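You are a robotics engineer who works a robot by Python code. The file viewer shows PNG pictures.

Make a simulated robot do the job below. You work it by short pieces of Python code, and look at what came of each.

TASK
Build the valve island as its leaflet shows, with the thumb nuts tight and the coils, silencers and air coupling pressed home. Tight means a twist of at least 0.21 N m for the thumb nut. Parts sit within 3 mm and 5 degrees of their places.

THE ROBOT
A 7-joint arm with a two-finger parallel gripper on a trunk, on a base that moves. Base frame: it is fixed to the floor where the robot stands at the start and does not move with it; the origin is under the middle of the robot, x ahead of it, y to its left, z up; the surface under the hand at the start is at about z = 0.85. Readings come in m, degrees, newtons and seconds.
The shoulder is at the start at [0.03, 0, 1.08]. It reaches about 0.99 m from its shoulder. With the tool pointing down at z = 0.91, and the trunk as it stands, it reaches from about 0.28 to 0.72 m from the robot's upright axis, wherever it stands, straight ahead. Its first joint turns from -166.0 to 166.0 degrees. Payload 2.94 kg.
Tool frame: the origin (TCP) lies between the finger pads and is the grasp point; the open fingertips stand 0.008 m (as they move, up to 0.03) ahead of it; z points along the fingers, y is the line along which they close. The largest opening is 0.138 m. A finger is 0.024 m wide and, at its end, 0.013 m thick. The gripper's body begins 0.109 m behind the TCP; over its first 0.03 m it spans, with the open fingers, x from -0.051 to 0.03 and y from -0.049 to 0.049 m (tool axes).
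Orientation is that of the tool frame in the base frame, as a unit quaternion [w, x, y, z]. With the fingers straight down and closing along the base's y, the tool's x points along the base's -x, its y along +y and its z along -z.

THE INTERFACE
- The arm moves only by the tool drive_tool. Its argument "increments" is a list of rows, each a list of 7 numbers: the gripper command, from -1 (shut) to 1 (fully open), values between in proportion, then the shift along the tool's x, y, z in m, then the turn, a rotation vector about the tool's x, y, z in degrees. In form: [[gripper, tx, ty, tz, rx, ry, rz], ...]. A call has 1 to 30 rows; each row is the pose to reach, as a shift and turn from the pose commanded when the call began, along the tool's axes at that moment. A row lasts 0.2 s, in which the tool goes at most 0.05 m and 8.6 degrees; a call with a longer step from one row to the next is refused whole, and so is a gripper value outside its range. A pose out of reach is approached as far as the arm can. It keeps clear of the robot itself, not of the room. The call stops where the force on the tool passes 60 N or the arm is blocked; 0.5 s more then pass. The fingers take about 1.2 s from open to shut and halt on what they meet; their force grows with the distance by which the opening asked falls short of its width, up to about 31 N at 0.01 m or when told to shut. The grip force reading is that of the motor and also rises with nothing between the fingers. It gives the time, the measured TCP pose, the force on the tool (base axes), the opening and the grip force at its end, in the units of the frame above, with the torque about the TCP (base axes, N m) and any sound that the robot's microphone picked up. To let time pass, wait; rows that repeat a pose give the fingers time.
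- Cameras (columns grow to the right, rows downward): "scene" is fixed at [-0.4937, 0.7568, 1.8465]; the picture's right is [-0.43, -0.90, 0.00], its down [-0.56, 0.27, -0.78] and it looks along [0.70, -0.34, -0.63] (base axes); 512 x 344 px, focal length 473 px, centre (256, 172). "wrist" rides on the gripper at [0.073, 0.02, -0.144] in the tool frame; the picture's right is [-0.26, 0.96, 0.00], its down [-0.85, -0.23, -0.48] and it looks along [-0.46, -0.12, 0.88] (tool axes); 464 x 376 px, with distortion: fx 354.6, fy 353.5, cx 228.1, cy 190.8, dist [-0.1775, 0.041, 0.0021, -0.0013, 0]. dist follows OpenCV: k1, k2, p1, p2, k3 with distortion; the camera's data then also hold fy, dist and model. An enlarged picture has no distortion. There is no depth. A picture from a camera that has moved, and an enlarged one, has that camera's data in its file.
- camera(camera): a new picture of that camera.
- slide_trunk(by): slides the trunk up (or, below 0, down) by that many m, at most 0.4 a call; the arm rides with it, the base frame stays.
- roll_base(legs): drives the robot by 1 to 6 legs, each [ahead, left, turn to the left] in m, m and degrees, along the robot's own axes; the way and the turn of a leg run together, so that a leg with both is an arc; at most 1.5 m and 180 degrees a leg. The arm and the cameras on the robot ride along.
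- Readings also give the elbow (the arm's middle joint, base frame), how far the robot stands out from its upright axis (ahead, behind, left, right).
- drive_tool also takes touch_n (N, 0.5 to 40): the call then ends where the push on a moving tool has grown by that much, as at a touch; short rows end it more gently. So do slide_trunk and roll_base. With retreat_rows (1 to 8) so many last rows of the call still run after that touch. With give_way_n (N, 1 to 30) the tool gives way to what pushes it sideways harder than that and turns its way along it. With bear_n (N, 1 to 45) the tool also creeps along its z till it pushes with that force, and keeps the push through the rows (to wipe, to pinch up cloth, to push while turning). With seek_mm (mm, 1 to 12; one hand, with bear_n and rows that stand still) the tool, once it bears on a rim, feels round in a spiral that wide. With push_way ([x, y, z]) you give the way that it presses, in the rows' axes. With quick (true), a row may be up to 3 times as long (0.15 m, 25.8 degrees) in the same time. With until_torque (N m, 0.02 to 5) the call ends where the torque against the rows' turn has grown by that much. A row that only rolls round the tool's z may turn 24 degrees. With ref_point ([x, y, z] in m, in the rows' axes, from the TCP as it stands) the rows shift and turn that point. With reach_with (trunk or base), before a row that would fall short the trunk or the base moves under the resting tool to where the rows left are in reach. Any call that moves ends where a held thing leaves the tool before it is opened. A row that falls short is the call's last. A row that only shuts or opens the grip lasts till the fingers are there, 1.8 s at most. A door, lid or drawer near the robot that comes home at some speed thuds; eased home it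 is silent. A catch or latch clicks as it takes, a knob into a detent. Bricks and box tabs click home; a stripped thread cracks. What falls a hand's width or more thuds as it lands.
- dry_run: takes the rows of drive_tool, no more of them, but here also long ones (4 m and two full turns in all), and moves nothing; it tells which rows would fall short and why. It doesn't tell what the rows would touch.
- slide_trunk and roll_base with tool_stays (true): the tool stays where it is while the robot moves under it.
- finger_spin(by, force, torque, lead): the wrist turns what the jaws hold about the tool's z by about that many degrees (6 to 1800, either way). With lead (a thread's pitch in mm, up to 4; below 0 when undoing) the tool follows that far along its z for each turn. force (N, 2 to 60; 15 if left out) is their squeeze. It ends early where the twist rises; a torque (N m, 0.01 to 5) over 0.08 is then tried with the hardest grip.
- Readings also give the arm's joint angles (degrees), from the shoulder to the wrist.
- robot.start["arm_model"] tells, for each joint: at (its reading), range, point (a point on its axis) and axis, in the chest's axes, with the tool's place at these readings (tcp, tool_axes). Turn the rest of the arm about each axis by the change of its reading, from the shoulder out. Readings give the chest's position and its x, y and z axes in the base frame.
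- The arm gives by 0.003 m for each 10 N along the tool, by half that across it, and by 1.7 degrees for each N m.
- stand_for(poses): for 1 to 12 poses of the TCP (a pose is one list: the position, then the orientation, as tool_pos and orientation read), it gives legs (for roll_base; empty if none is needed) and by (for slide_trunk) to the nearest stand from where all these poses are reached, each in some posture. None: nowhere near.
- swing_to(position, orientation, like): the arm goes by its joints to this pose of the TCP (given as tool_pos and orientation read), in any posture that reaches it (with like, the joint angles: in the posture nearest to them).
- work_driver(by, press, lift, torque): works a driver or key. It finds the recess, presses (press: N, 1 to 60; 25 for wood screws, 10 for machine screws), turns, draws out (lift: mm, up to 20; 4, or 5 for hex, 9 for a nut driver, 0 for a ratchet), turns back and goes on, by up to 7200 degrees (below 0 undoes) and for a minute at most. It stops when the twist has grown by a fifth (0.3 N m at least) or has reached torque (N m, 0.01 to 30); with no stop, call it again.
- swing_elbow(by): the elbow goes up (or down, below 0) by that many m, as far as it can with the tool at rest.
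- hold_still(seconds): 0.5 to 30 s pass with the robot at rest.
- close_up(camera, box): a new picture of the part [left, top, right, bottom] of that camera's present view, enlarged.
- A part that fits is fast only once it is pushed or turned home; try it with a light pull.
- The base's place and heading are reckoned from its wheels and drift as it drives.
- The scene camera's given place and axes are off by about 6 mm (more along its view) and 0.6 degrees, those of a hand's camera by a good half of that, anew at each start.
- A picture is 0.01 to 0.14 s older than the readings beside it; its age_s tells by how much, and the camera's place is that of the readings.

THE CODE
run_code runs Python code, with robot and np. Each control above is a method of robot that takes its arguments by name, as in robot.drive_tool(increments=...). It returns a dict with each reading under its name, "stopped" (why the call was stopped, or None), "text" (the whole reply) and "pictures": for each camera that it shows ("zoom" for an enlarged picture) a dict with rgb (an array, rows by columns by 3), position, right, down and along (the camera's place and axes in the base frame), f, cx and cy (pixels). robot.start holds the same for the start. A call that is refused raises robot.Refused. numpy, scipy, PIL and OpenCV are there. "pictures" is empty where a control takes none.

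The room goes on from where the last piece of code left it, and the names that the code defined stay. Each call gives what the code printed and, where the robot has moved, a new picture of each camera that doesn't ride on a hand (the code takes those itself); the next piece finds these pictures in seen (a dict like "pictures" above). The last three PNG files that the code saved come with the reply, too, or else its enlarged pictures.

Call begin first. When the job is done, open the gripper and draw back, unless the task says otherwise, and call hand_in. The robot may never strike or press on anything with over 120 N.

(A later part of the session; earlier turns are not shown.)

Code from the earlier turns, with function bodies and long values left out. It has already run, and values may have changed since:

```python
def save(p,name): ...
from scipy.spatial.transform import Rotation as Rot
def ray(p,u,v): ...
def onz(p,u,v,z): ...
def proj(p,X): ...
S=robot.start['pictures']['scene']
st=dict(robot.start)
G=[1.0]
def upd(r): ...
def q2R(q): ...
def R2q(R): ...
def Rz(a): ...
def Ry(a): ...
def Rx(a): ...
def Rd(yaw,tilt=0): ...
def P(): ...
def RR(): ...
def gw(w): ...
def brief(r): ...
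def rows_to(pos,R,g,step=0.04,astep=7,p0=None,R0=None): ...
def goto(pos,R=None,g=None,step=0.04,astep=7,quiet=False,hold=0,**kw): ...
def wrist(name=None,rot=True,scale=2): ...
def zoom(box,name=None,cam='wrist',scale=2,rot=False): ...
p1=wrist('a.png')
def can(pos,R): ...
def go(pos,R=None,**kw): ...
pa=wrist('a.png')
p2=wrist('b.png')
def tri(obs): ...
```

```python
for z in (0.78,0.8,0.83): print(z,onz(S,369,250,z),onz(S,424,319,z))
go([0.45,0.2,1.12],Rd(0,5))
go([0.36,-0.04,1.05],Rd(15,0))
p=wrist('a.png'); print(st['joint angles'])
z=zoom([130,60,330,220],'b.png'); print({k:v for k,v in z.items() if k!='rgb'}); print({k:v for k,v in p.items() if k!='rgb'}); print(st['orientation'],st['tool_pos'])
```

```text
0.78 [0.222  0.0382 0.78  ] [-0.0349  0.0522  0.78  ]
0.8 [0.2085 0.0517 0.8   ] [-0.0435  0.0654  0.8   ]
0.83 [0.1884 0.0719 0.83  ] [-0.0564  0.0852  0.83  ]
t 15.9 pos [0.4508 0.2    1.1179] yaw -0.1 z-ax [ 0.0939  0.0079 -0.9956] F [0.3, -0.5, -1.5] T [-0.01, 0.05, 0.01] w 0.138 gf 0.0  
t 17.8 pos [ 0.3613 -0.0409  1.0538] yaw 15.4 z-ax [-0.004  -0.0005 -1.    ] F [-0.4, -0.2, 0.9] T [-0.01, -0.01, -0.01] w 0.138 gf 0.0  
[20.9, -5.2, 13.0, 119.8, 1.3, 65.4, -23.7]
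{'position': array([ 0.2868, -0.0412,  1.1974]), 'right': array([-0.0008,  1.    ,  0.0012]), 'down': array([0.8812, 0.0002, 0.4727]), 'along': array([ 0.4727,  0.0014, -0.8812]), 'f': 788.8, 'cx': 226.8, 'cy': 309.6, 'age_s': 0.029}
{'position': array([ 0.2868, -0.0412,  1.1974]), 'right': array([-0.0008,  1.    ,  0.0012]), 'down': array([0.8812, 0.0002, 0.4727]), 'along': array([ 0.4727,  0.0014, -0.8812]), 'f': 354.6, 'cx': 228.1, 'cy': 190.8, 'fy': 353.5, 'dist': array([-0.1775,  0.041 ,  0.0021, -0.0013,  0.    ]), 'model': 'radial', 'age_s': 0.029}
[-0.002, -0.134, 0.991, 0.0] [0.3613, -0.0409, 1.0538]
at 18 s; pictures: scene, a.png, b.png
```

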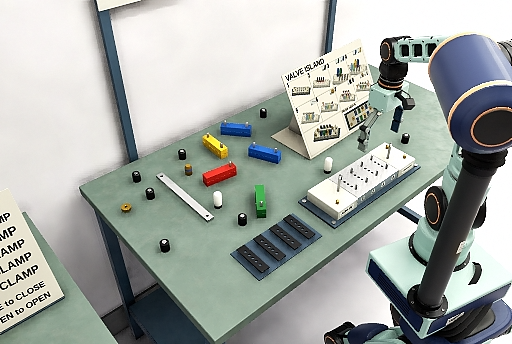

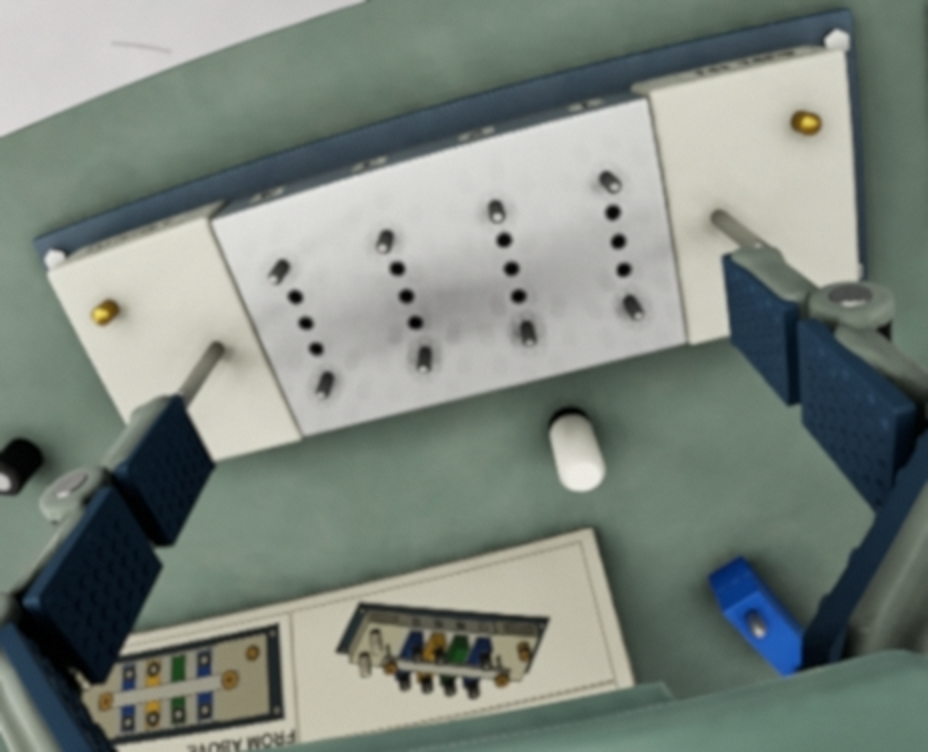

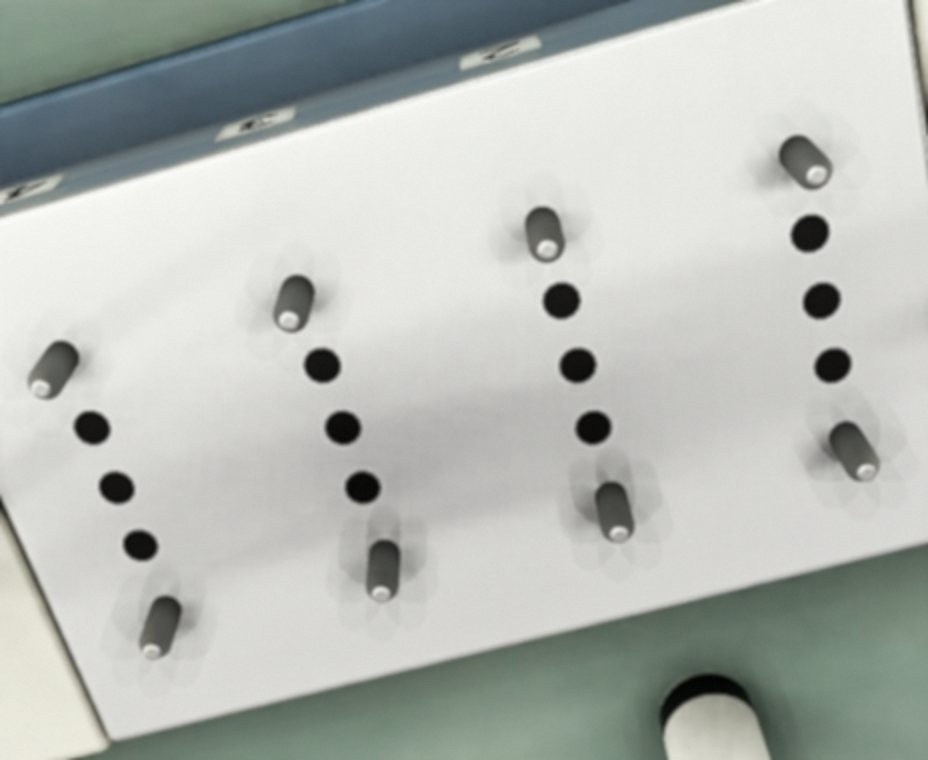

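```python
from scipy import ndimage as ndi
from scipy.optimize import least_squares
Cn_t=np.array([0.073,0.02,-0.144])
def camR(p): return np.stack([p['right'],p['down'],p['along']],1).astype(float)
# nominal camera rotation in tool frame from the given figures, refined with readings later
def blobs(p,th=None,amin=30,amax=3000):
    g=p['rgb'].astype(float).mean(2)
    g=ndi.gaussian_filter(g,0.7)
    bg=ndi.grey_closing(g,size=(45,45))
    d=g/np.maximum(bg,1)
    lab,n=ndi.label(d<0.55)
    out=[]
    for i,s in enumerate(ndi.find_objects(lab)):
        m=lab==i+1; a=m.sum()
        if a<amin or a>amax: continue
        yy,xx=np.nonzero(m); 
        if d[m].min()>0.25: continue
        c=np.cov(xx,yy); ev=np.linalg.eigvalsh(c)
        fill=a/(4*np.pi*np.sqrt(ev.prod()))
        if fill<0.97: continue
        out.append((xx.mean()+.5,yy.mean()+.5,a,np.sqrt(ev[0]/ev[1]),d[m].min()))
    return np.array(out)
b=blobs(z); print(b)
H0=np.array([onz(z,u,v,0.89) for u,v,*_ in b]); print(H0)
```

```text
[[405.0746 116.8396 268.       0.901    0.0918]
 [280.8413 150.3968 252.       0.9478   0.0947]
 [410.9743 150.5277 253.       0.8923   0.0845]
 [161.2375 182.7042 240.       0.9342   0.0861]
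 [288.9025 182.749  241.       0.9314   0.0714]
 [416.3782 182.6975 238.       0.8751   0.0796]
 [ 46.0502 213.9454 229.       0.8832   0.0876]
 [171.5356 214.0156 225.       0.9413   0.0536]
 [296.7368 213.9605 228.       0.923    0.0569]
 [ 58.5    244.     214.       0.8798   0.0831]
 [181.4638 243.8575 221.       0.9234   0.046 ]
 [ 70.2662 272.709  201.       0.8753   0.0751]]
[[ 0.3661  0.0289  0.89  ]
 [ 0.3796 -0.0192  0.89  ]
 [ 0.3796  0.0327  0.89  ]
 [ 0.3931 -0.0674  0.89  ]
 [ 0.3931 -0.0155  0.89  ]
 [ 0.393   0.0364  0.89  ]
 [ 0.4067 -0.1158  0.89  ]
 [ 0.4067 -0.0637  0.89  ]
 [ 0.4066 -0.0117  0.89  ]
 [ 0.4202 -0.112   0.89  ]
 [ 0.4201 -0.0599  0.89  ]
 [ 0.4337 -0.1082  0.89  ]]
at 18 s; pictures: none, as the robot has not moved
```

```python
def mgrid(c,yaw,ps=0.05,ph=0.014):
    R=Rz(yaw); return np.array([np.array(c)+R@np.array([j*ph,(1.5-i)*ps,0]) for i in range(4) for j in (-1,0,1)])
Mc=np.array([0.3999,-0.0396,0.89]); Myaw=15.5
def snapinfo(p):
    p=dict(p); p['tp']=P().copy(); p['tR']=RR().copy(); return p
def zoom_at(X,margin=15,name=None,minsz=60,scale=2):
    w=robot.camera(camera='wrist')['pictures']['wrist']
    uv=proj(w,X); lo=uv.min(0)-margin; hi=uv.max(0)+margin
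    c=(lo+hi)/2; h=np.maximum((hi-lo)/2,minsz/2); 
    box=[max(0,c[0]-h[0]),max(0,c[1]-h[1]),min(464,c[0]+h[0]),min(376,c[1]+h[1])]
    return snapinfo(zoom(box,name,scale=scale))
def holes_obs(Hs,tol=0.006):
    z=zoom_at(Hs); b=blobs(z); out=[]
    if len(b)==0: return z,out
    uv=proj(z,Hs); 
    for i in range(len(Hs)):
        d=np.linalg.norm(b[:,:2]-uv[i],axis=1); k=d.argmin()
        rng=np.linalg.norm(Hs[i]-z['position'])
        if d[k]/z['f']*rng<tol and b[k,3]>0.6: out.append((i,b[k,0],b[k,1]))
    return z,out
CAL=[]
def still(t=0.5): return upd(robot.hold_still(seconds=t))
def calview(yaw,h,ahead,tilt=0,side=0):
    pos=Mc+np.array([0,0,h])-Rz(yaw)@np.array([ahead,side,0])
    go(pos,Rd(yaw,tilt),quiet=True); a=P().copy(); still()
    z,o=holes_obs(mgrid(Mc,Myaw)); CAL.append((z,o)); print(yaw,h,len(o),'err',a-pos,P()-pos,st['joint angles'])
still(); z,o=holes_obs(mgrid(Mc,Myaw)); CAL.append((z,o)); print(len(o),P())
calview(15,0.13,0.0)
calview(50,0.15,0.03)
calview(85,0.15,0.0)
calview(105,0.2,0.03)
calview(60,0.22,0.06)
```

```text
12 [ 0.3616 -0.0404  1.054 ]
15 0.13 12 err [-0.0001  0.0001 -0.0016] [-0.0003 -0.0003 -0.0015] [19.8, 2.8, 14.1, 117.5, -0.7, 59.7, -20.0]
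50 0.15 12 err [-0.0016 -0.0005  0.0022] [-0.0013 -0.0004  0.0019] [22.0, -1.0, 11.8, 117.8, 0.2, 63.5, -60.5]
85 0.15 0 err [ 0.0001  0.0005 -0.0011] [-0.0001  0.0002 -0.001 ] [19.2, 1.6, 13.7, 115.3, -0.7, 63.0, -90.0]
105 0.2 0 err [-0.0003  0.0011 -0.001 ] [-0.0002  0.0011 -0.0006] [21.6, 1.2, 11.6, 107.1, -0.2, 71.8, -115.4]
60 0.22 12 err [ 0.0004 -0.0001 -0.0006] [ 0.0008 -0.0002 -0.0009] [24.4, -4.6, 8.6, 109.9, 1.0, 74.6, -75.9]
at 27 s; pictures: scene, 066_zoom.png, 071_zoom.png, 076_zoom.png
```

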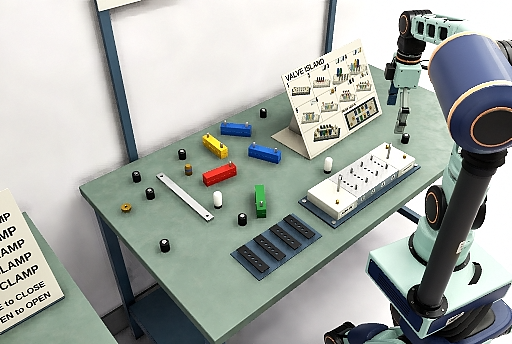

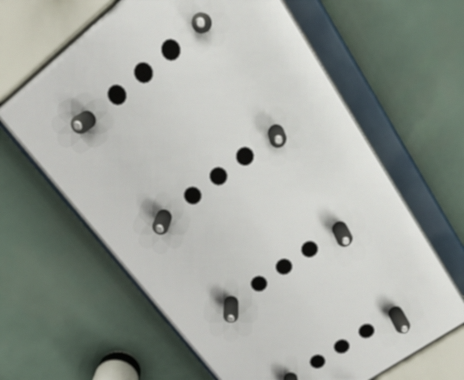

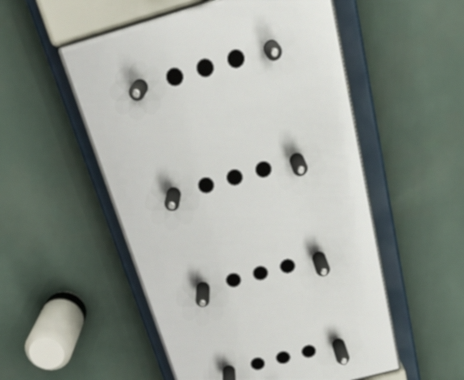

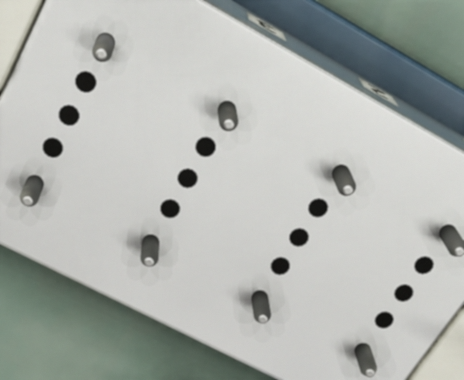

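```python
def match(z,Hs):
    b=blobs(z); b=b[b[:,3]>0.6] if len(b) else b
    if len(b)<3: return []
    W=np.array([onzc(z,u,v,Hs[0,2]) for u,v,*_ in b]); best=None
    for i in range(len(Hs)):
        for k in range(len(W)):
            off=W[k]-Hs[i]
            if np.linalg.norm(off)>0.02: continue
            D=np.linalg.norm(W[None]-off-Hs[:,None],axis=2); ok=D.min(1)<0.004
            sc=(ok.sum(),-np.linalg.norm(off))
            if best is None or sc>best[0]: best=(sc,[(j,b[D[j].argmin(),0],b[D[j].argmin(),1]) for j in np.nonzero(ok)[0]])
    return best[1] if best else []
DC=np.zeros(6)
def corr(p,dc=None):
    dc=DC if dc is None else dc
    C=camR(p); C2=C@Rot.from_rotvec(dc[3:6]).as_matrix()
    q=dict(p); q['position']=np.array(p['position'])+C@dc[:3]; q['right'],q['down'],q['along']=C2[:,0],C2[:,1],C2[:,2]
    return q
def onzc(p,u,v,z): return onz(corr(p),u,v,z)
def projc(p,X): return proj(corr(p),X)
def holes_obs(Hs):
    z=zoom_at(Hs,margin=22); return z,match(z,Hs)
calview(15,0.2,0.06)
calview(-20,0.15,0.03)
calview(-55,0.15,0.0)
calview(-75,0.19,0.03)
calview(-30,0.24,0.0)
calview(15,0.17,-0.02,tilt=-15)
calview(15,0.12,0.08,tilt=12)
CAL=[(z,match(z,mgrid(Mc,Myaw))) for z,o in CAL]; print([len(o) for z,o in CAL])
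def res(x):
    Hs=mgrid(x[6:9],x[9],x[10],x[11]); out=[]
    for z,o in CAL:
        q=corr(z,x[:6]); o=np.array(o); idx=o[:,0].astype(int)
        rng=np.linalg.norm(Hs[idx]-q['position'],axis=1)[:,None]
        out.append(((proj(q,Hs[idx])-o[:,1:])/z['f']*rng*1000).ravel())
    return out
s=least_squares(lambda x:np.concatenate(res(x)),np.r_[np.zeros(6),Mc,Myaw,0.05,0.014],x_scale=[.001]*9+[.1,.001,.001])
print(s.x, np.degrees(s.x[3:6])); 
for r_ in res(s.x): print(r_.reshape(-1,2).mean(0),r_.reshape(-1,2).std(0))
```

```text
15 0.2 12 err [-0.0006  0.0004  0.0003] [-0.0004  0.0002  0.0004] [30.1, -10.0, 17.8, 117.9, 3.0, 71.8, -28.4]
-20 0.15 12 err [-0.0007 -0.0001  0.0007] [-0.0007 -0.0004  0.0008] [29.8, -3.2, 23.8, 119.9, 1.7, 63.0, 13.1]
-55 0.15 12 err [-0.0001 -0.0004  0.0003] [-0.0001 -0.0006  0.0005] [29.3, 1.8, 23.7, 115.1, -1.0, 63.2, 49.8]
-75 0.19 12 err [ 0.0014  0.0014 -0.0007] [ 0.0018  0.0012 -0.001 ] [27.2, -2.2, 24.8, 112.4, 1.1, 69.3, 72.3]
-30 0.24 12 err [0.0007 0.0002 0.0014] [0.0007 0.0003 0.0013] [27.4, -1.9, 20.7, 103.6, 0.6, 78.4, 23.3]
15 0.17 12 err [-0.     -0.001  -0.0011] [-0.     -0.001  -0.0009] [26.7, 15.2, 29.3, 98.4, -10.6, 82.8, -9.8]
15 0.12 9 err [-0.0006 -0.0006 -0.0003] [-0.0006 -0.0005 -0.0003] [25.9, -15.6, 7.3, 138.1, 11.3, 48.1, -40.7]
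[12, 12, 12, 12, 12, 12, 12, 12, 12, 12, 12, 12, 9]
[ 0.0018 -0.0026  0.0002  0.0075 -0.0003  0.0043  0.3936 -0.038   0.8912 15.3543  0.0496  0.0139] [ 0.4301 -0.0157  0.2484]
[ 0.0879 -0.4446] [0.0624 0.0801]
[1.2772 0.7973] [0.0455 0.0358]
[-0.6784  0.0141] [0.1335 0.103 ]
[-0.241 -0.209] [0.103  0.1771]
[-0.4269 -0.9582] [0.0727 0.0656]
[ 0.7205 -0.2225] [0.1752 0.0606]
[0.0399 0.4869] [0.0767 0.0653]
[-0.7196 -0.1872] [0.0404 0.0801]
[-0.2957 -0.4802] [0.0851 0.1185]
[-0.7262  0.3609] [0.0626 0.0897]
[-0.0428  0.6226] [0.1499 0.1224]
[ 0.9262 -0.0936] [0.1242 0.0909]
[0.1086 0.4077] [0.108  0.0702]
at 42 s; pictures: scene, 102_zoom.png, 107_zoom.png, 112_zoom.png
```

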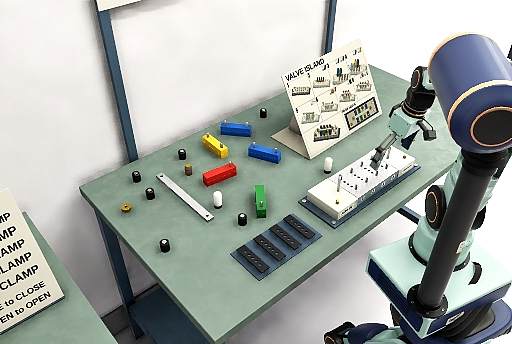

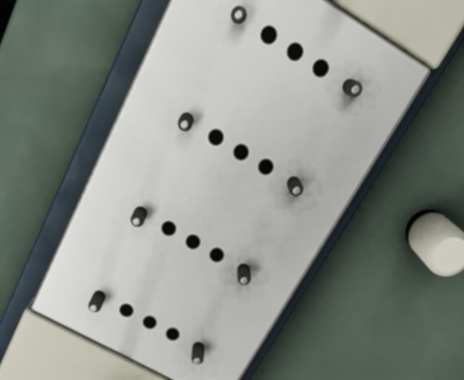

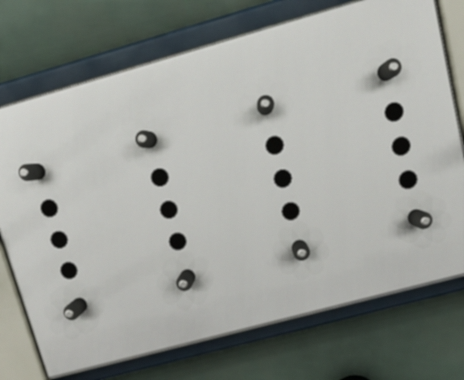

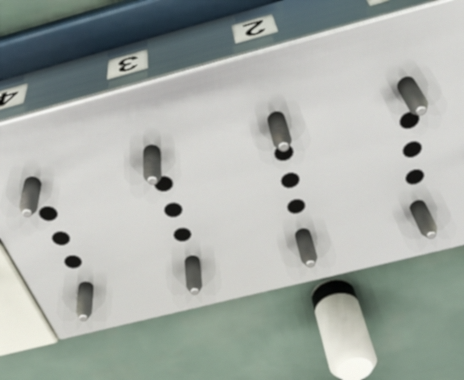

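```python
DC=s.x[:6].copy(); Mc=s.x[6:9].copy(); Myaw=s.x[9]; PS,PH=s.x[10],s.x[11]
def M2W(X): return Mc+np.array(X,float)@Rz(Myaw).T
def W2M(X): return (np.array(X,float)-Mc)@Rz(Myaw)
def refine(z,o):
    o=np.array(o); Hs=mgrid(Mc,Myaw,PS,PH)[o[:,0].astype(int)]; q0=corr(z)
    def f(x): return np.r_[(proj(corr(q0,x),Hs)-o[:,1:]).ravel()/0.15, x[:3]/0.0004, x[3:]/0.002]
    x=least_squares(f,np.zeros(6),x_scale=0.001).x
    return corr(q0,x)
CQ=[refine(z,o) for z,o in CAL]
def pintop(q,X):
    uv=proj(q,X)[0]; g=ndi.gaussian_filter(q['rgb'].astype(float).mean(2),0.8)
    H,W=g.shape
    if not(12<uv[0]<W-12 and 12<uv[1]<H-12): return None
    d=g-ndi.grey_opening(g,size=(11,11))
    u0,v0=int(uv[0]),int(uv[1]); sub=d[v0-10:v0+11,u0-10:u0+11]
    lab,n=ndi.label(sub>0.5*sub.max()); k=lab.ravel()[sub.argmax()]; yy,xx=np.nonzero(lab==k)
    return u0-10+xx.mean()+.5,v0-10+yy.mean()+.5
for i in range(4):
    for j in (-1,1):
        X=M2W([j*0.028,(1.5-i)*PS,0.018])
        for it in range(2):
            obs=[(q,)+pintop(q,X) for q in CQ if pintop(q,X)]
            X,r_=tri(obs); obs=[o for o,e in zip(obs,r_) if e<max(0.0006,np.median(r_)*1.5)]; X,r_=tri(obs)
        print(i,j,W2M(X),len(obs),r_.max().round(5))
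go(M2W([-0.07,0.16,0.13]),Rd(15)); still()
za=zoom_at(M2W([[-0.06,0.1,0],[0.06,0.21,0],[0,0.125,0.07],[-0.08,0.23,-0.04]]),name='a.png')
go(M2W([-0.07,-0.16,0.13]),Rd(15)); still()
zb=zoom_at(M2W([[-0.06,-0.1,0],[0.06,-0.21,0],[0,-0.125,0.07],[-0.08,-0.23,-0.04]]),name='b.png')
```

```text
0 -1 [-0.03    0.0742  0.0185] 10 0.0005
0 1 [0.0295 0.0742 0.018 ] 10 0.00041
1 -1 [-0.03    0.0247  0.0185] 12 0.00031
1 1 [0.0295 0.0247 0.0181] 13 0.00031
2 -1 [-0.03   -0.0248  0.0187] 13 0.0004
2 1 [ 0.0295 -0.0249  0.0181] 13 0.00037
3 -1 [-0.03   -0.0744  0.0184] 9 0.0005
3 1 [ 0.0294 -0.0745  0.0181] 12 0.00057
t 43.8 pos [0.2827 0.097  1.0225] yaw 14.6 z-ax [ 0.0005 -0.004  -1.    ] F [0.2, -0.6, 0.0] T [0.01, 0.02, -0.01] w 0.138 gf 0.1  
t 46.4 pos [ 0.3696 -0.2095  1.0206] yaw 15.4 z-ax [-0.005   0.0074 -1.    ] F [0.4, 0.4, -0.5] T [-0.01, 0.01, -0.01] w 0.138 gf 0.0
at 47 s; pictures: scene, a.png, b.png
```

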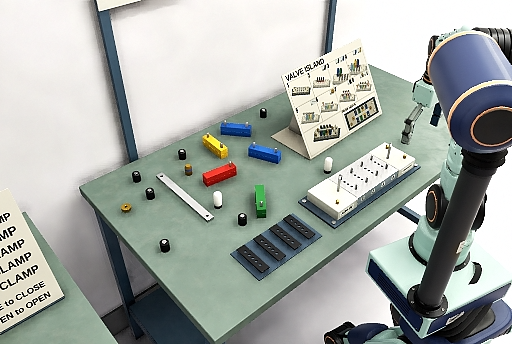

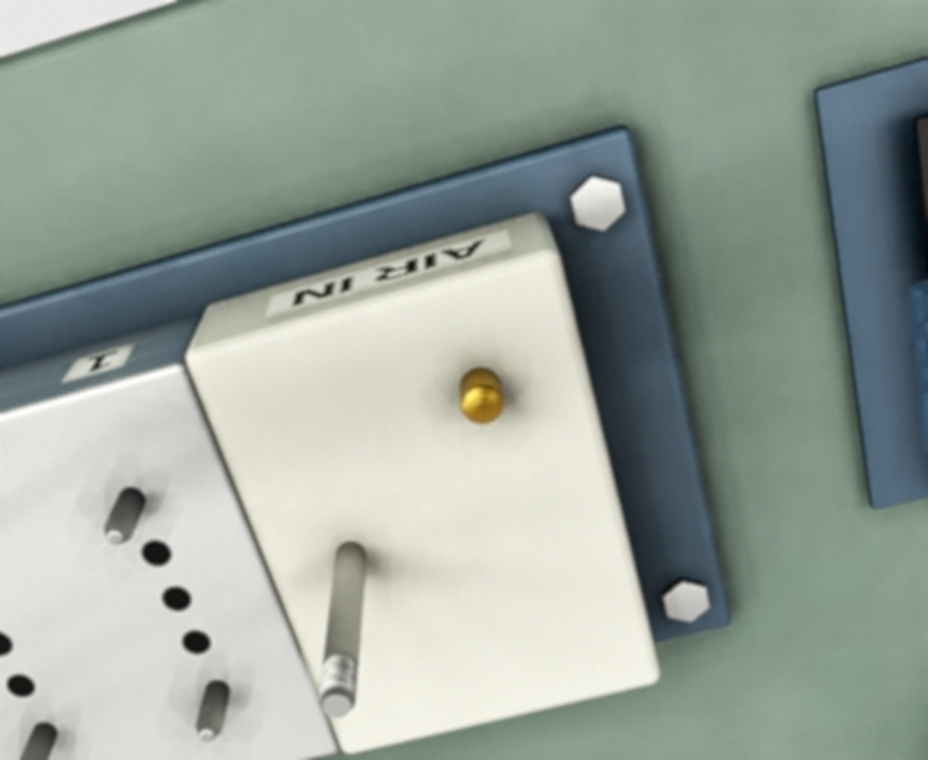

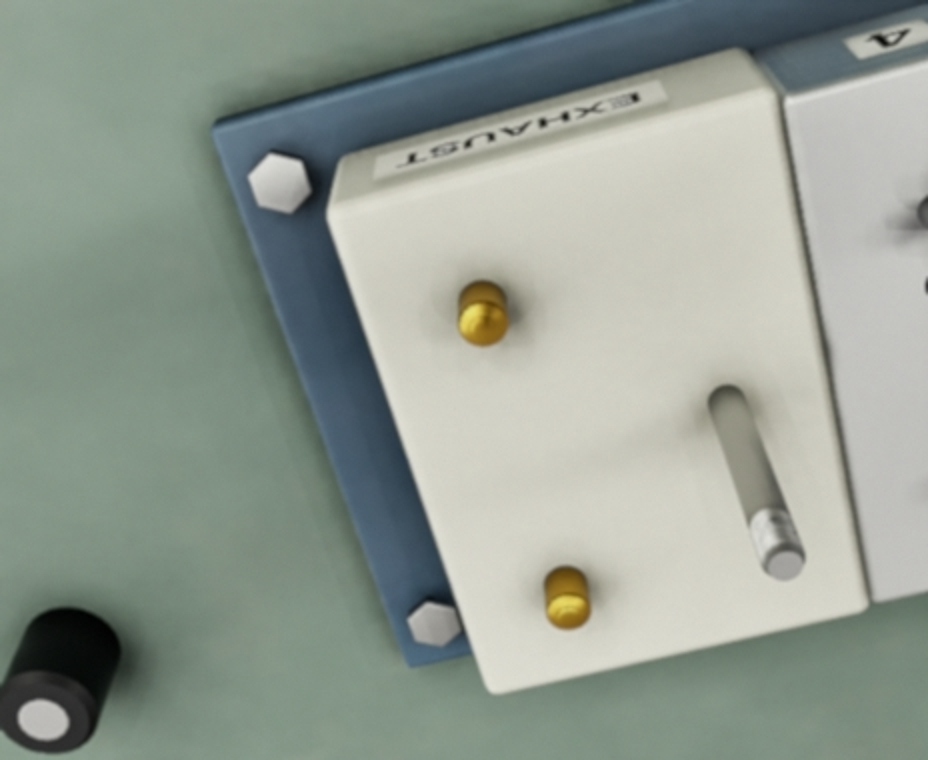

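```python
def down(dz,touch=3,step=0.002,**kw):
    # straight down in the base frame by at most dz, ending at a touch
    R0=RR(); d=R0.T@np.array([0,0,-dz]); n=int(np.clip(np.ceil(abs(dz)/step),1,30))
    rows=[[G[0]]+list(map(float,d*i/n))+[0,0,0] for i in range(1,n+1)]
    r=upd(robot.drive_tool(increments=rows,touch_n=touch,**kw)); brief(r); return r
def grip(w=None,g=None,n=2,quiet=False):
    G[0]=gw(w) if g is None else g
    r=upd(robot.drive_tool(increments=[[G[0],0,0,0,0,0,0]]*n))
    if not quiet: brief(r)
    return r
go([0.47,-0.45,1.02],Rd(15)); p=wrist('a.png')
go([0.47,-0.45,0.885],Rd(15))
r=down(0.04); print(r['text'])
```

```text
t 48.9 pos [ 0.4697 -0.449   1.0196] yaw 14.9 z-ax [ 0.0062 -0.0012 -1.    ] F [-0.8, 0.8, -1.1] T [-0.01, -0.02, -0.03] w 0.138 gf 0.1  
t 50.2 pos [ 0.4701 -0.4494  0.8844] yaw 14.9 z-ax [-0.0025  0.0037 -1.    ] F [-0.2, 0.2, -0.2] T [-0.02, -0.02, 0.01] w 0.138 gf 0.0  
t 53.9 pos [ 0.4698 -0.4514  0.8582] yaw 14.8 z-ax [-0.0022  0.0017 -1.    ] F [0.5, -0.2, 0.3] T [-0.03, -0.03, 0.03] w 0.138 gf 0.0 STOP: stopped in row 16: the force on the tool changed by as much as was asked; the commanded pose now lies on the row's line, as far along as the tool got
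time_s: 53.9
tool_pos: [0.4698, -0.4514, 0.8582]
orientation: [-0.001, -0.129, 0.992, 0.001]
wrist_force: [0.5, -0.2, 0.3]
wrist_torque: [-0.03, -0.03, 0.03]
gripper_width: 0.138
grasp_force: 0.0
joint angles: [42.8, 53.0, -5.4, 66.1, 4.8, 61.1, -63.2]
elbow: [0.2523, -0.2092, 1.2697]
joints allow a turn about the tool's z of: [260.0, -130.0]
trunk travel left (down, up): [-0.301, 0.153]
robot x, y, heading: [0.0012, -0.0007, -0.0]
stands out: [0.523, 0.283, 0.283, 0.543]
chest position: [-0.0016, -0.001, 1.0799]
chest axes: [[1.0, 0.0, 0.0], [0.0, 1.0, 0.0], [0.0, 0.0, 1.0]]
stopped in row 16: the force on the tool changed by as much as was asked; the commanded pose now lies on the row's line, as far along as the tool got
at 54 s; pictures: scene, a.png
```

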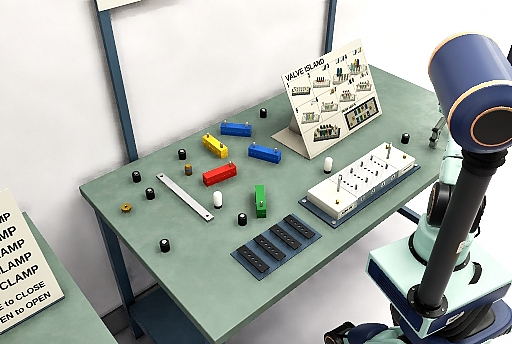

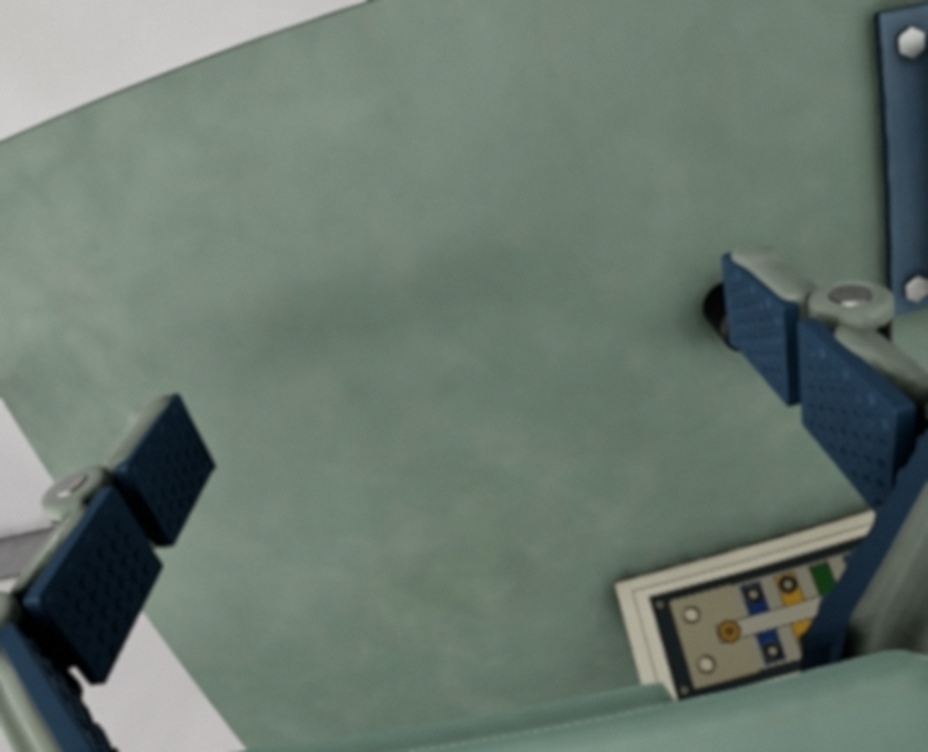

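```python
TIP={0.138:0.0082}
FP={}
for w in (0.10,0.07,0.05,0.035,0.02,0.0):
    goto([0.47,-0.45,0.892],Rd(15),quiet=True)
    grip(w,quiet=True)
    down(0.04,step=0.0015)
    TIP[w]=P()[2]-0.85
    FP[w]=wrist()
print(TIP)
goto([0.47,-0.45,0.95],Rd(15))
save({'rgb':np.hstack([FP[0.05]['rgb'],FP[0.02]['rgb'],FP[0.0]['rgb']])},'a.png')
```

```text
t 59.2 pos [ 0.4692 -0.4499  0.8724] yaw 14.8 z-ax [-0.0022  0.0017 -1.    ] F [-0.3, -0.7, -0.1] T [0.05, -0.01, -0.05] w 0.1 gf 0.1 STOP: stopped in row 16: the force on the tool changed by as much as was asked; the commanded pose now lies on the row's line, as far along as the tool got
t 63.4 pos [ 0.4712 -0.4493  0.879 ] yaw 15.3 z-ax [-0.0017 -0.0022 -1.    ] F [-1.3, 0.4, 0.4] T [0.01, 0.0, 0.01] w 0.0699 gf 0.1 STOP: stopped in row 12: the force on the tool changed by as much as was asked; the commanded pose now lies on the row's line, as far along as the tool got
t 67.3 pos [ 0.4694 -0.4499  0.8796] yaw 14.8 z-ax [-0.002  -0.0003 -1.    ] F [0.7, -0.2, 0.1] T [0.0, 0.02, -0.01] w 0.05 gf 0.1 STOP: stopped in row 10: the force on the tool changed by as much as was asked; the commanded pose now lies on the row's line, as far along as the tool got
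t 71.4 pos [ 0.4704 -0.4503  0.8803] yaw 15.2 z-ax [ 0.0045 -0.0034 -1.    ] F [-0.2, 0.1, 0.7] T [0.0, -0.03, -0.02] w 0.035 gf 0.1 STOP: stopped in row 11: the force on the tool changed by as much as was asked; the commanded pose now lies on the row's line, as far along as the tool got
t 75.5 pos [ 0.4698 -0.4505  0.8782] yaw 15.2 z-ax [-0.0042  0.0015 -1.    ] F [-0.6, -0.8, 0.5] T [0.0, 0.01, 0.0] w 0.0199 gf 0.0 STOP: stopped in row 11: the force on the tool changed by as much as was asked; the commanded pose now lies on the row's line, as far along as the tool got
t 80.3 pos [ 0.4698 -0.449   0.8769] yaw 14.7 z-ax [ 0.0065 -0.0032 -1.    ] F [0.9, 0.4, 0.7] T [0.02, -0.02, 0.04] w 0.0 gf 24.8 STOP: stopped in row 14: the force on the tool changed by as much as was asked; the commanded pose now lies on the row's line, as far along as the tool got
{0.138: 0.0082, 0.1: np.float64(0.022399999999999975), 0.07: np.float64(0.029000000000000026), 0.05: np.float64(0.02960000000000007), 0.035: np.float64(0.030299999999999994), 0.02: np.float64(0.028200000000000003), 0.0: np.float64(0.026900000000000035)}
t 81.1 pos [ 0.4704 -0.4507  0.9499] yaw 15.3 z-ax [ 0.0003 -0.002  -1.    ] F [0.5, 0.2, 0.2] T [0.01, 0.0, -0.03] w 0.0 gf 24.5
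at 81 s; pictures: scene, a.png
```

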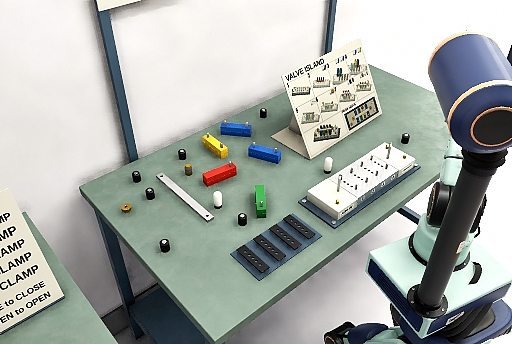

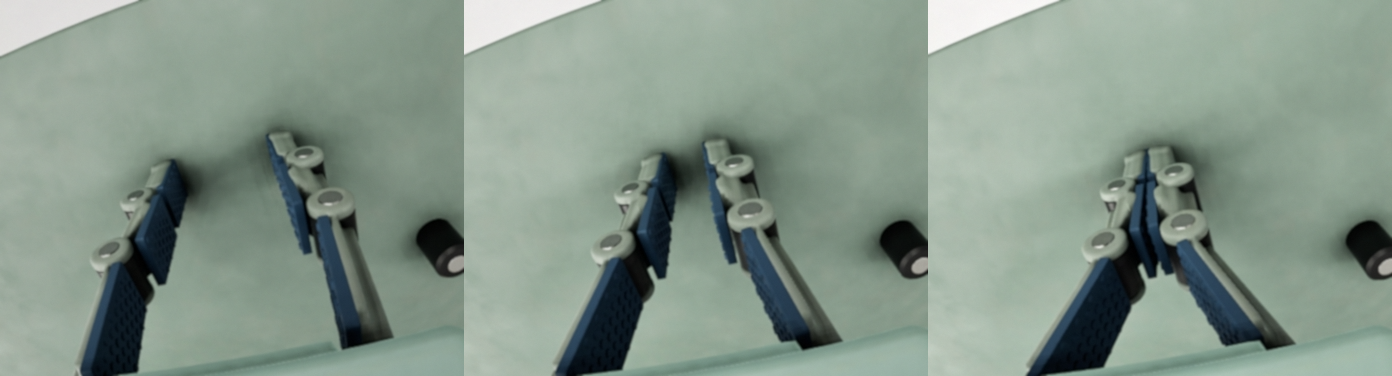

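```python
go([0.42,-0.35,1.06],Rd(15),g=1,quiet=True)
go([0.36,0.0,1.08],Rd(15),quiet=True)
go([0.25,0.30,1.0],Rd(15)); still()
T1=snapinfo(wrist('a.png'))
TZ1=zoom_at([[0.22,0.18,0.85],[0.40,0.22,0.85],[0.34,0.45,0.85],[0.2,0.42,0.85]],name='b.png',margin=0)
go([0.30,0.27,1.0],Rd(85)); still()
TZ2=zoom_at([[0.22,0.18,0.85],[0.40,0.22,0.85],[0.34,0.45,0.85],[0.2,0.42,0.85]],name='c.png',margin=0)
```

```text
t 86.8 pos [0.2497 0.3007 1.0038] yaw 15.2 z-ax [-0.0042  0.0015 -1.    ] F [-0.1, 0.6, 1.1] T [0.06, 0.01, 0.02] w 0.1382 gf 0.1  
t 89.7 pos [0.3009 0.2701 0.9985] yaw 85.1 z-ax [-0.0028  0.0001 -1.    ] F [-0.3, 0.2, -0.3] T [0.0, -0.02, 0.0] w 0.1382 gf 0.0
at 90 s; pictures: scene, a.png, b.png, c.png
```

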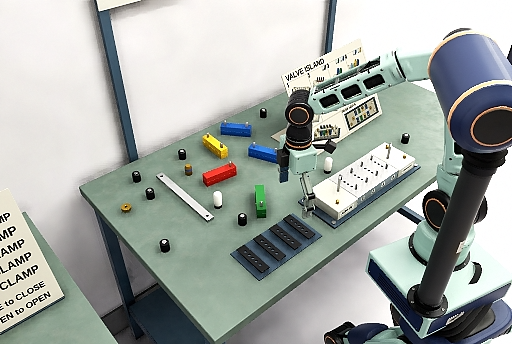

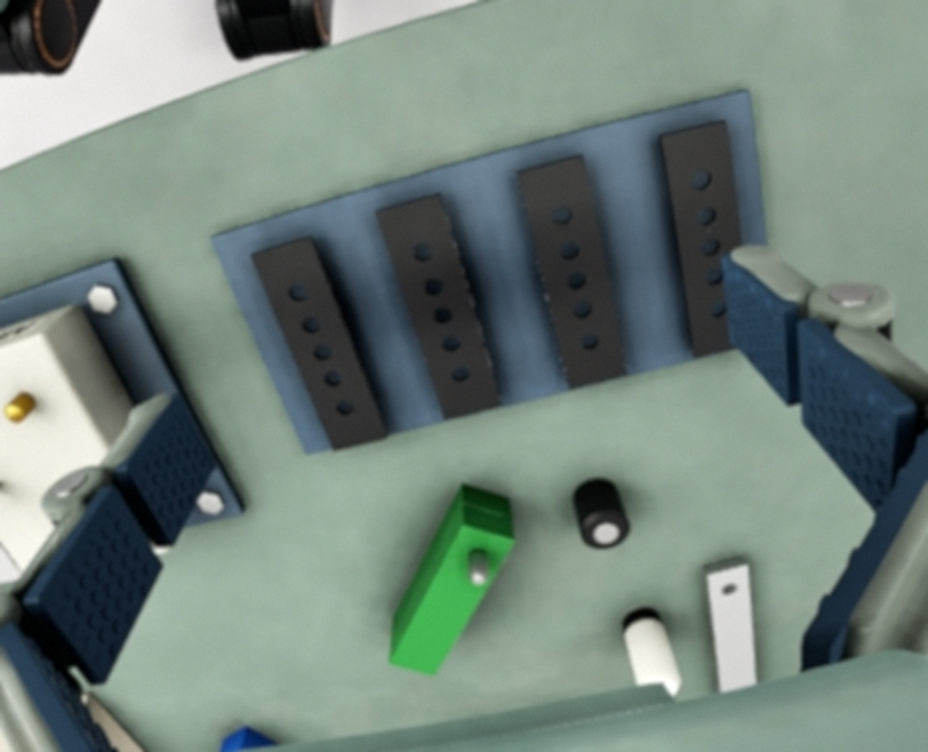

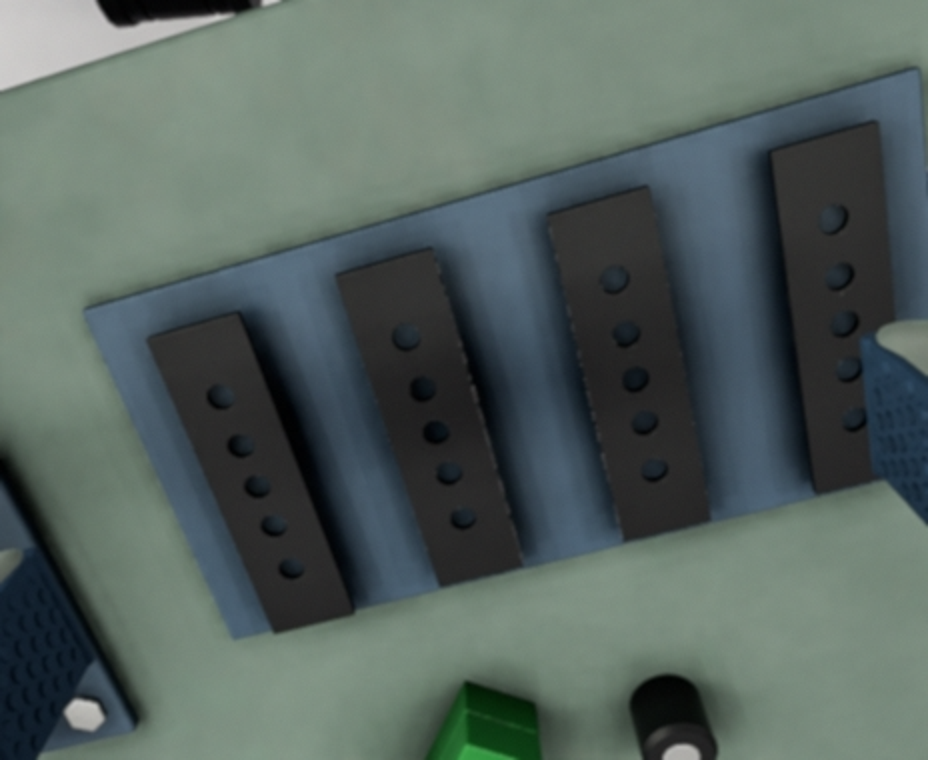

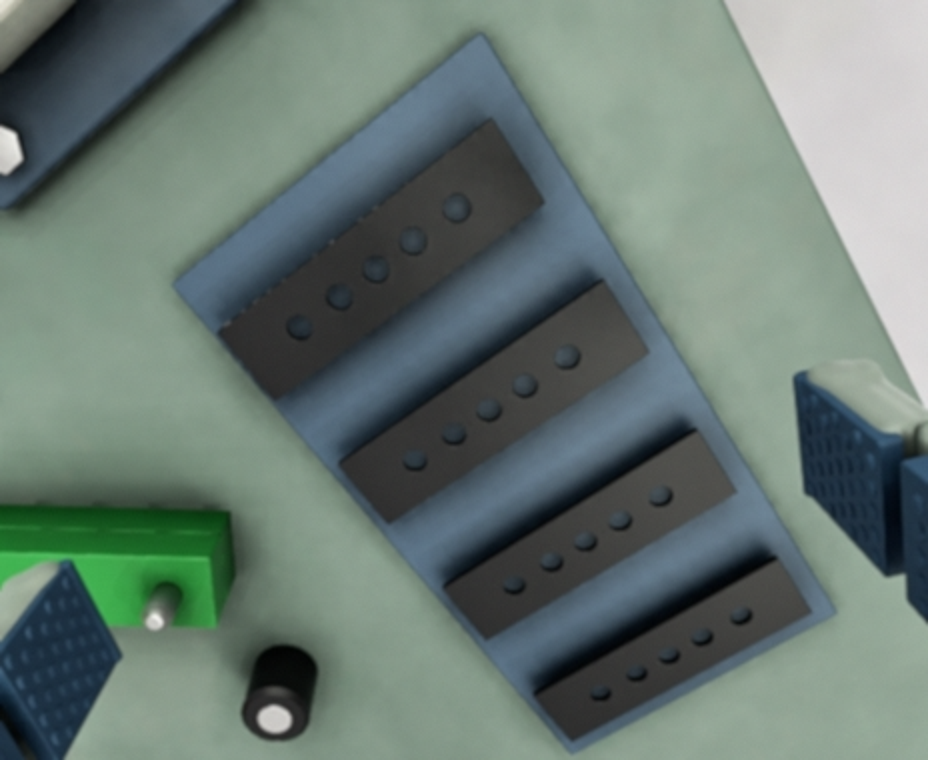

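```python
def tri2(*obs,sc=2):
    X,r=tri([(corr(p),u/sc,v/sc) for p,u,v in obs]); return X,r.max()
c1=[[(149,339),(241,312),(354,613),(274,633)],[(337,273),(433,247),(523,566),(440,587)],[(548,214),(649,186),(711,520),(622,541)],[(770,151),(877,121),None,(817,494)]]
c2=[[(492,119),(545,201),(275,400),(219,333)],[(603,281),(650,351),(390,522),(340,463)],[(696,430),(737,490),(487,639),(444,586)],[(776,557),(811,611),(573,739),(535,693)]]
GK=[]
for a,b in zip(c1,c2):
    pts=[]
    for u,v in zip(a,b):
        if u: X,e=tri2((TZ1,*u),(TZ2,*v)); print(X,round(e,5)); pts.append(X)
    GK.append(pts); print()
for u,v in [((85,310),(482,33)),((234,638),(174,287)),((917,68),(835,611))]: print('tray',tri2((TZ1,*u),(TZ2,*v)))
zoom([250,210,325,275],'a.png',cam='scene')
zoom([228,238,278,282],'b.png',cam='scene')
```

```text
[0.2635 0.2167 0.8609] 4e-05
[0.2562 0.2429 0.8596] 0.0002
[0.3551 0.2696 0.861 ] 0.00015
[0.3615 0.2436 0.8627] 0.00021

[0.2461 0.2707 0.859 ] 0.00039
[0.2386 0.2968 0.8599] 0.00016
[0.3372 0.3233 0.8618] 0.00046
[0.3445 0.2971 0.862 ] 0.00046

[0.2307 0.3281 0.8586] 0.00018
[0.223  0.3542 0.8596] 0.00036
[0.322  0.3809 0.861 ] 0.00047
[0.3289 0.3539 0.8613] 0.00047

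[0.2149 0.3859 0.8574] 0.00013
[0.2075 0.4123 0.8585] 0.00028
[0.3136 0.4123 0.8596] 0.00109

tray (array([0.2586, 0.1958, 0.8486]), np.float64(0.00010525964038166522))
tray (array([0.3718, 0.2275, 0.8501]), np.float64(0.0004870360035050614))
tray (array([0.1959, 0.4256, 0.8453]), np.float64(0.0003279090146361402))
at 90 s; pictures: a.png, b.png
```

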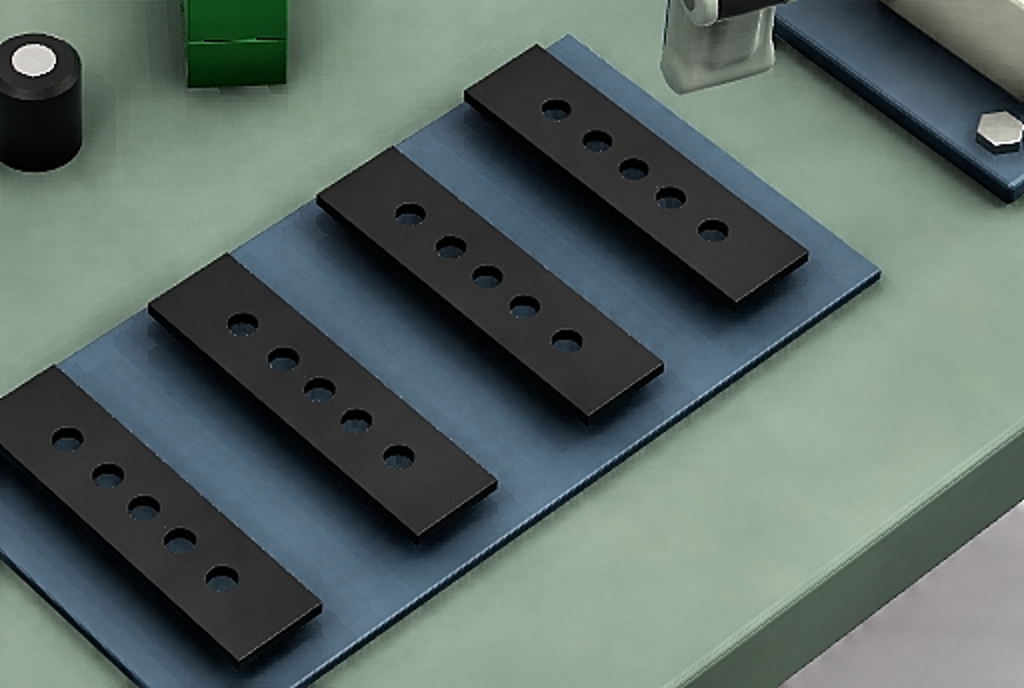

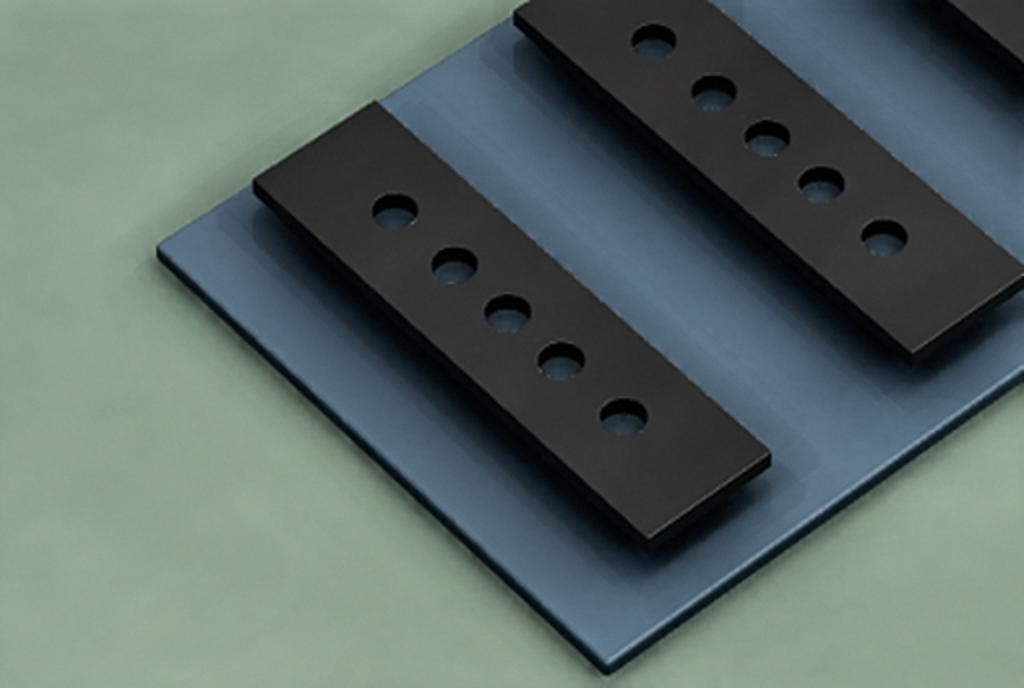

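```python
go([0.33,0.15,1.04],Rd(40),quiet=True)
go(M2W([-0.02,0,0.13]),Rd(Myaw)); still()
Hs=mgrid(Mc,Myaw,PS,PH)
def pnp_tool(z,o,Hs):
    # tool pose that fits the holes, given camera calibration
    o=np.array(o); q0=corr(z); X=Hs[o[:,0].astype(int)]
    def f(x): return (proj(corr(q0,x),X)-o[:,1:]).ravel()
    x=least_squares(f,np.zeros(6),x_scale=0.001).x
    return x
box=None
for k in range(8):
    d=[[0.004,0,0],[0,0.004,0],[0,0,-0.004],[-0.004,0,0],[0,-0.004,0],[0,0,0.004],[0.02,0,0],[0,0.02,0]][k]
    upd(robot.drive_tool(increments=[[1]+d+[0,0,0],[1,0,0,0,0,0,0],[1,0,0,0,0,0,0]])); still()
    z=snapinfo(zoom([110,40,350,230])); o=match(z,Hs); o=np.array(o)
    W=np.array([onzc(z,u,v,Mc[2]) for i,u,v in o])-Hs[o[:,0].astype(int)]
    print(P(),RR()[:,2],len(o),'px',o[:,1:].mean(0),'W',W.mean(0)[:2],st['joint angles'])
```

```text
t 93.7 pos [ 0.3737 -0.0414  1.0224] yaw 15.2 z-ax [-0.0045  0.0034 -1.    ] F [0.3, -0.6, -0.2] T [0.01, 0.02, -0.03] w 0.1382 gf 0.0  
[ 0.3739 -0.041   1.0224] [-0.0045  0.0034 -1.    ] 12 px [234.66   207.3526] W [-0.0001 -0.0005] [27.4, -1.1, 20.1, 121.4, 0.6, 59.9, -22.8]
[ 0.374  -0.0416  1.0223] [-0.0045  0.0034 -1.    ] 12 px [235.9747 207.3189] W [0.0005 0.0006] [27.4, -1.1, 20.1, 121.4, 0.6, 59.9, -22.9]
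[ 0.374  -0.0415  1.0227] [-0.0045  0.0034 -1.    ] 12 px [235.7883 206.8678] W [0.0006 0.0007] [27.3, -1.1, 20.0, 121.4, 0.6, 59.9, -22.9]
[ 0.3729 -0.042   1.0209] [-0.0045  0.0034 -1.    ] 12 px [236.0259 206.7882] W [0.0005 0.0006] [27.3, -1.0, 20.0, 121.4, 0.5, 59.8, -22.9]
[ 0.3728 -0.0421  1.0209] [-0.0045  0.0034 -1.    ] 12 px [236.2386 207.0532] W [0.0005 0.0006] [27.2, -1.0, 19.9, 121.4, 0.5, 59.8, -22.9]
[ 0.3732 -0.0414  1.0215] [-0.0045  0.0034 -1.    ] 12 px [236.4928 206.7688] W [0.0006 0.0007] [27.2, -1.0, 19.9, 121.4, 0.5, 59.9, -22.9]
[ 0.374  -0.0422  1.022 ] [-0.0045  0.0034 -1.    ] 12 px [235.071  207.5972] W [0.0006 0.0006] [27.0, -1.1, 19.7, 121.5, 0.5, 59.8, -22.8]
[ 0.3741 -0.0421  1.0219] [-0.0045  0.0034 -1.    ] 12 px [235.0737 207.3021] W [0.0006 0.0006] [26.7, -1.0, 19.5, 121.5, 0.5, 59.8, -22.8]
at 105 s; pictures: scene, 198_zoom.png, 201_zoom.png, 204_zoom.png
```

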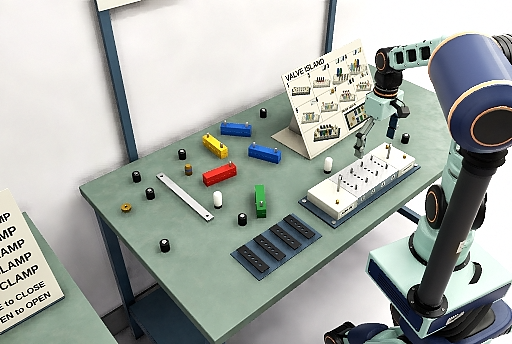

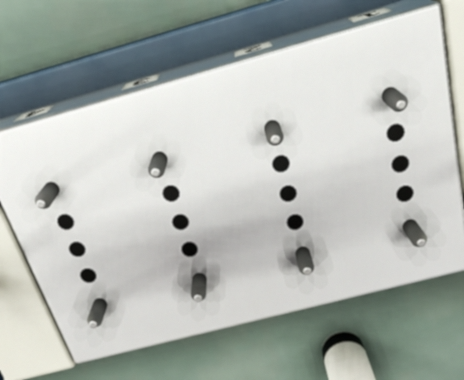

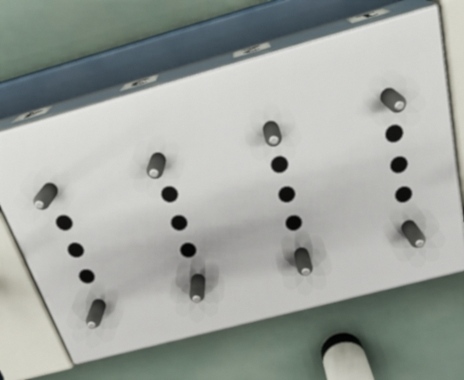

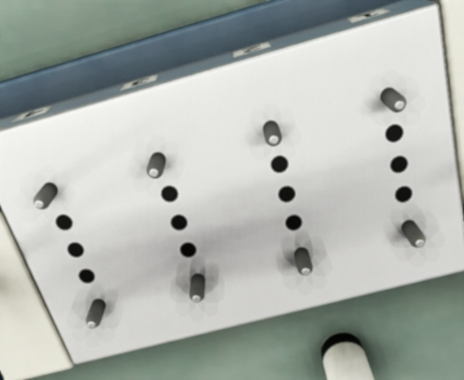

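```python
zs=[z for z,o in CAL]+[za,zb,TZ1,TZ2]
ts=np.array([z['tR'].T@(z['position']-z['tp']) for z in zs]); print(ts.mean(0),ts.std(0))
rs=Rot.from_matrix([z['tR'].T@camR(z) for z in zs]); CRn=rs.mean().as_matrix(); print(CRn, (rs*rs.mean().inv()).as_rotvec(degrees=True).std(0))
CTn=ts.mean(0)
for z in zs[:6]: print(z['tR'].T@(z['position']-z['tp']), Rot.from_matrix(z['tR'].T@camR(z)@CRn.T).as_rotvec(degrees=True))
```

```text
[ 0.0728  0.0194 -0.1443] [0.0009 0.0007 0.0007]
[[-0.2622 -0.8486 -0.4595]
 [ 0.965  -0.2306 -0.1246]
 [-0.0002 -0.4761  0.8794]] [0.0956 0.0617 0.1029]
[ 0.0728  0.0191 -0.1436] [ 0.0233 -0.0385  0.0093]
[ 0.0751  0.0191 -0.1444] [ 0.0496 -0.0106  0.0501]
[ 0.073   0.0205 -0.1443] [-0.0897  0.0492 -0.0755]
[ 0.0724  0.02   -0.1435] [ 0.0204 -0.0354 -0.0818]
[ 0.0731  0.0206 -0.1453] [ 0.0932 -0.0575  0.0599]
[ 0.0729  0.0203 -0.146 ] [0.1812 0.0959 0.1604]
at 105 s; pictures: none, as the robot has not moved
```

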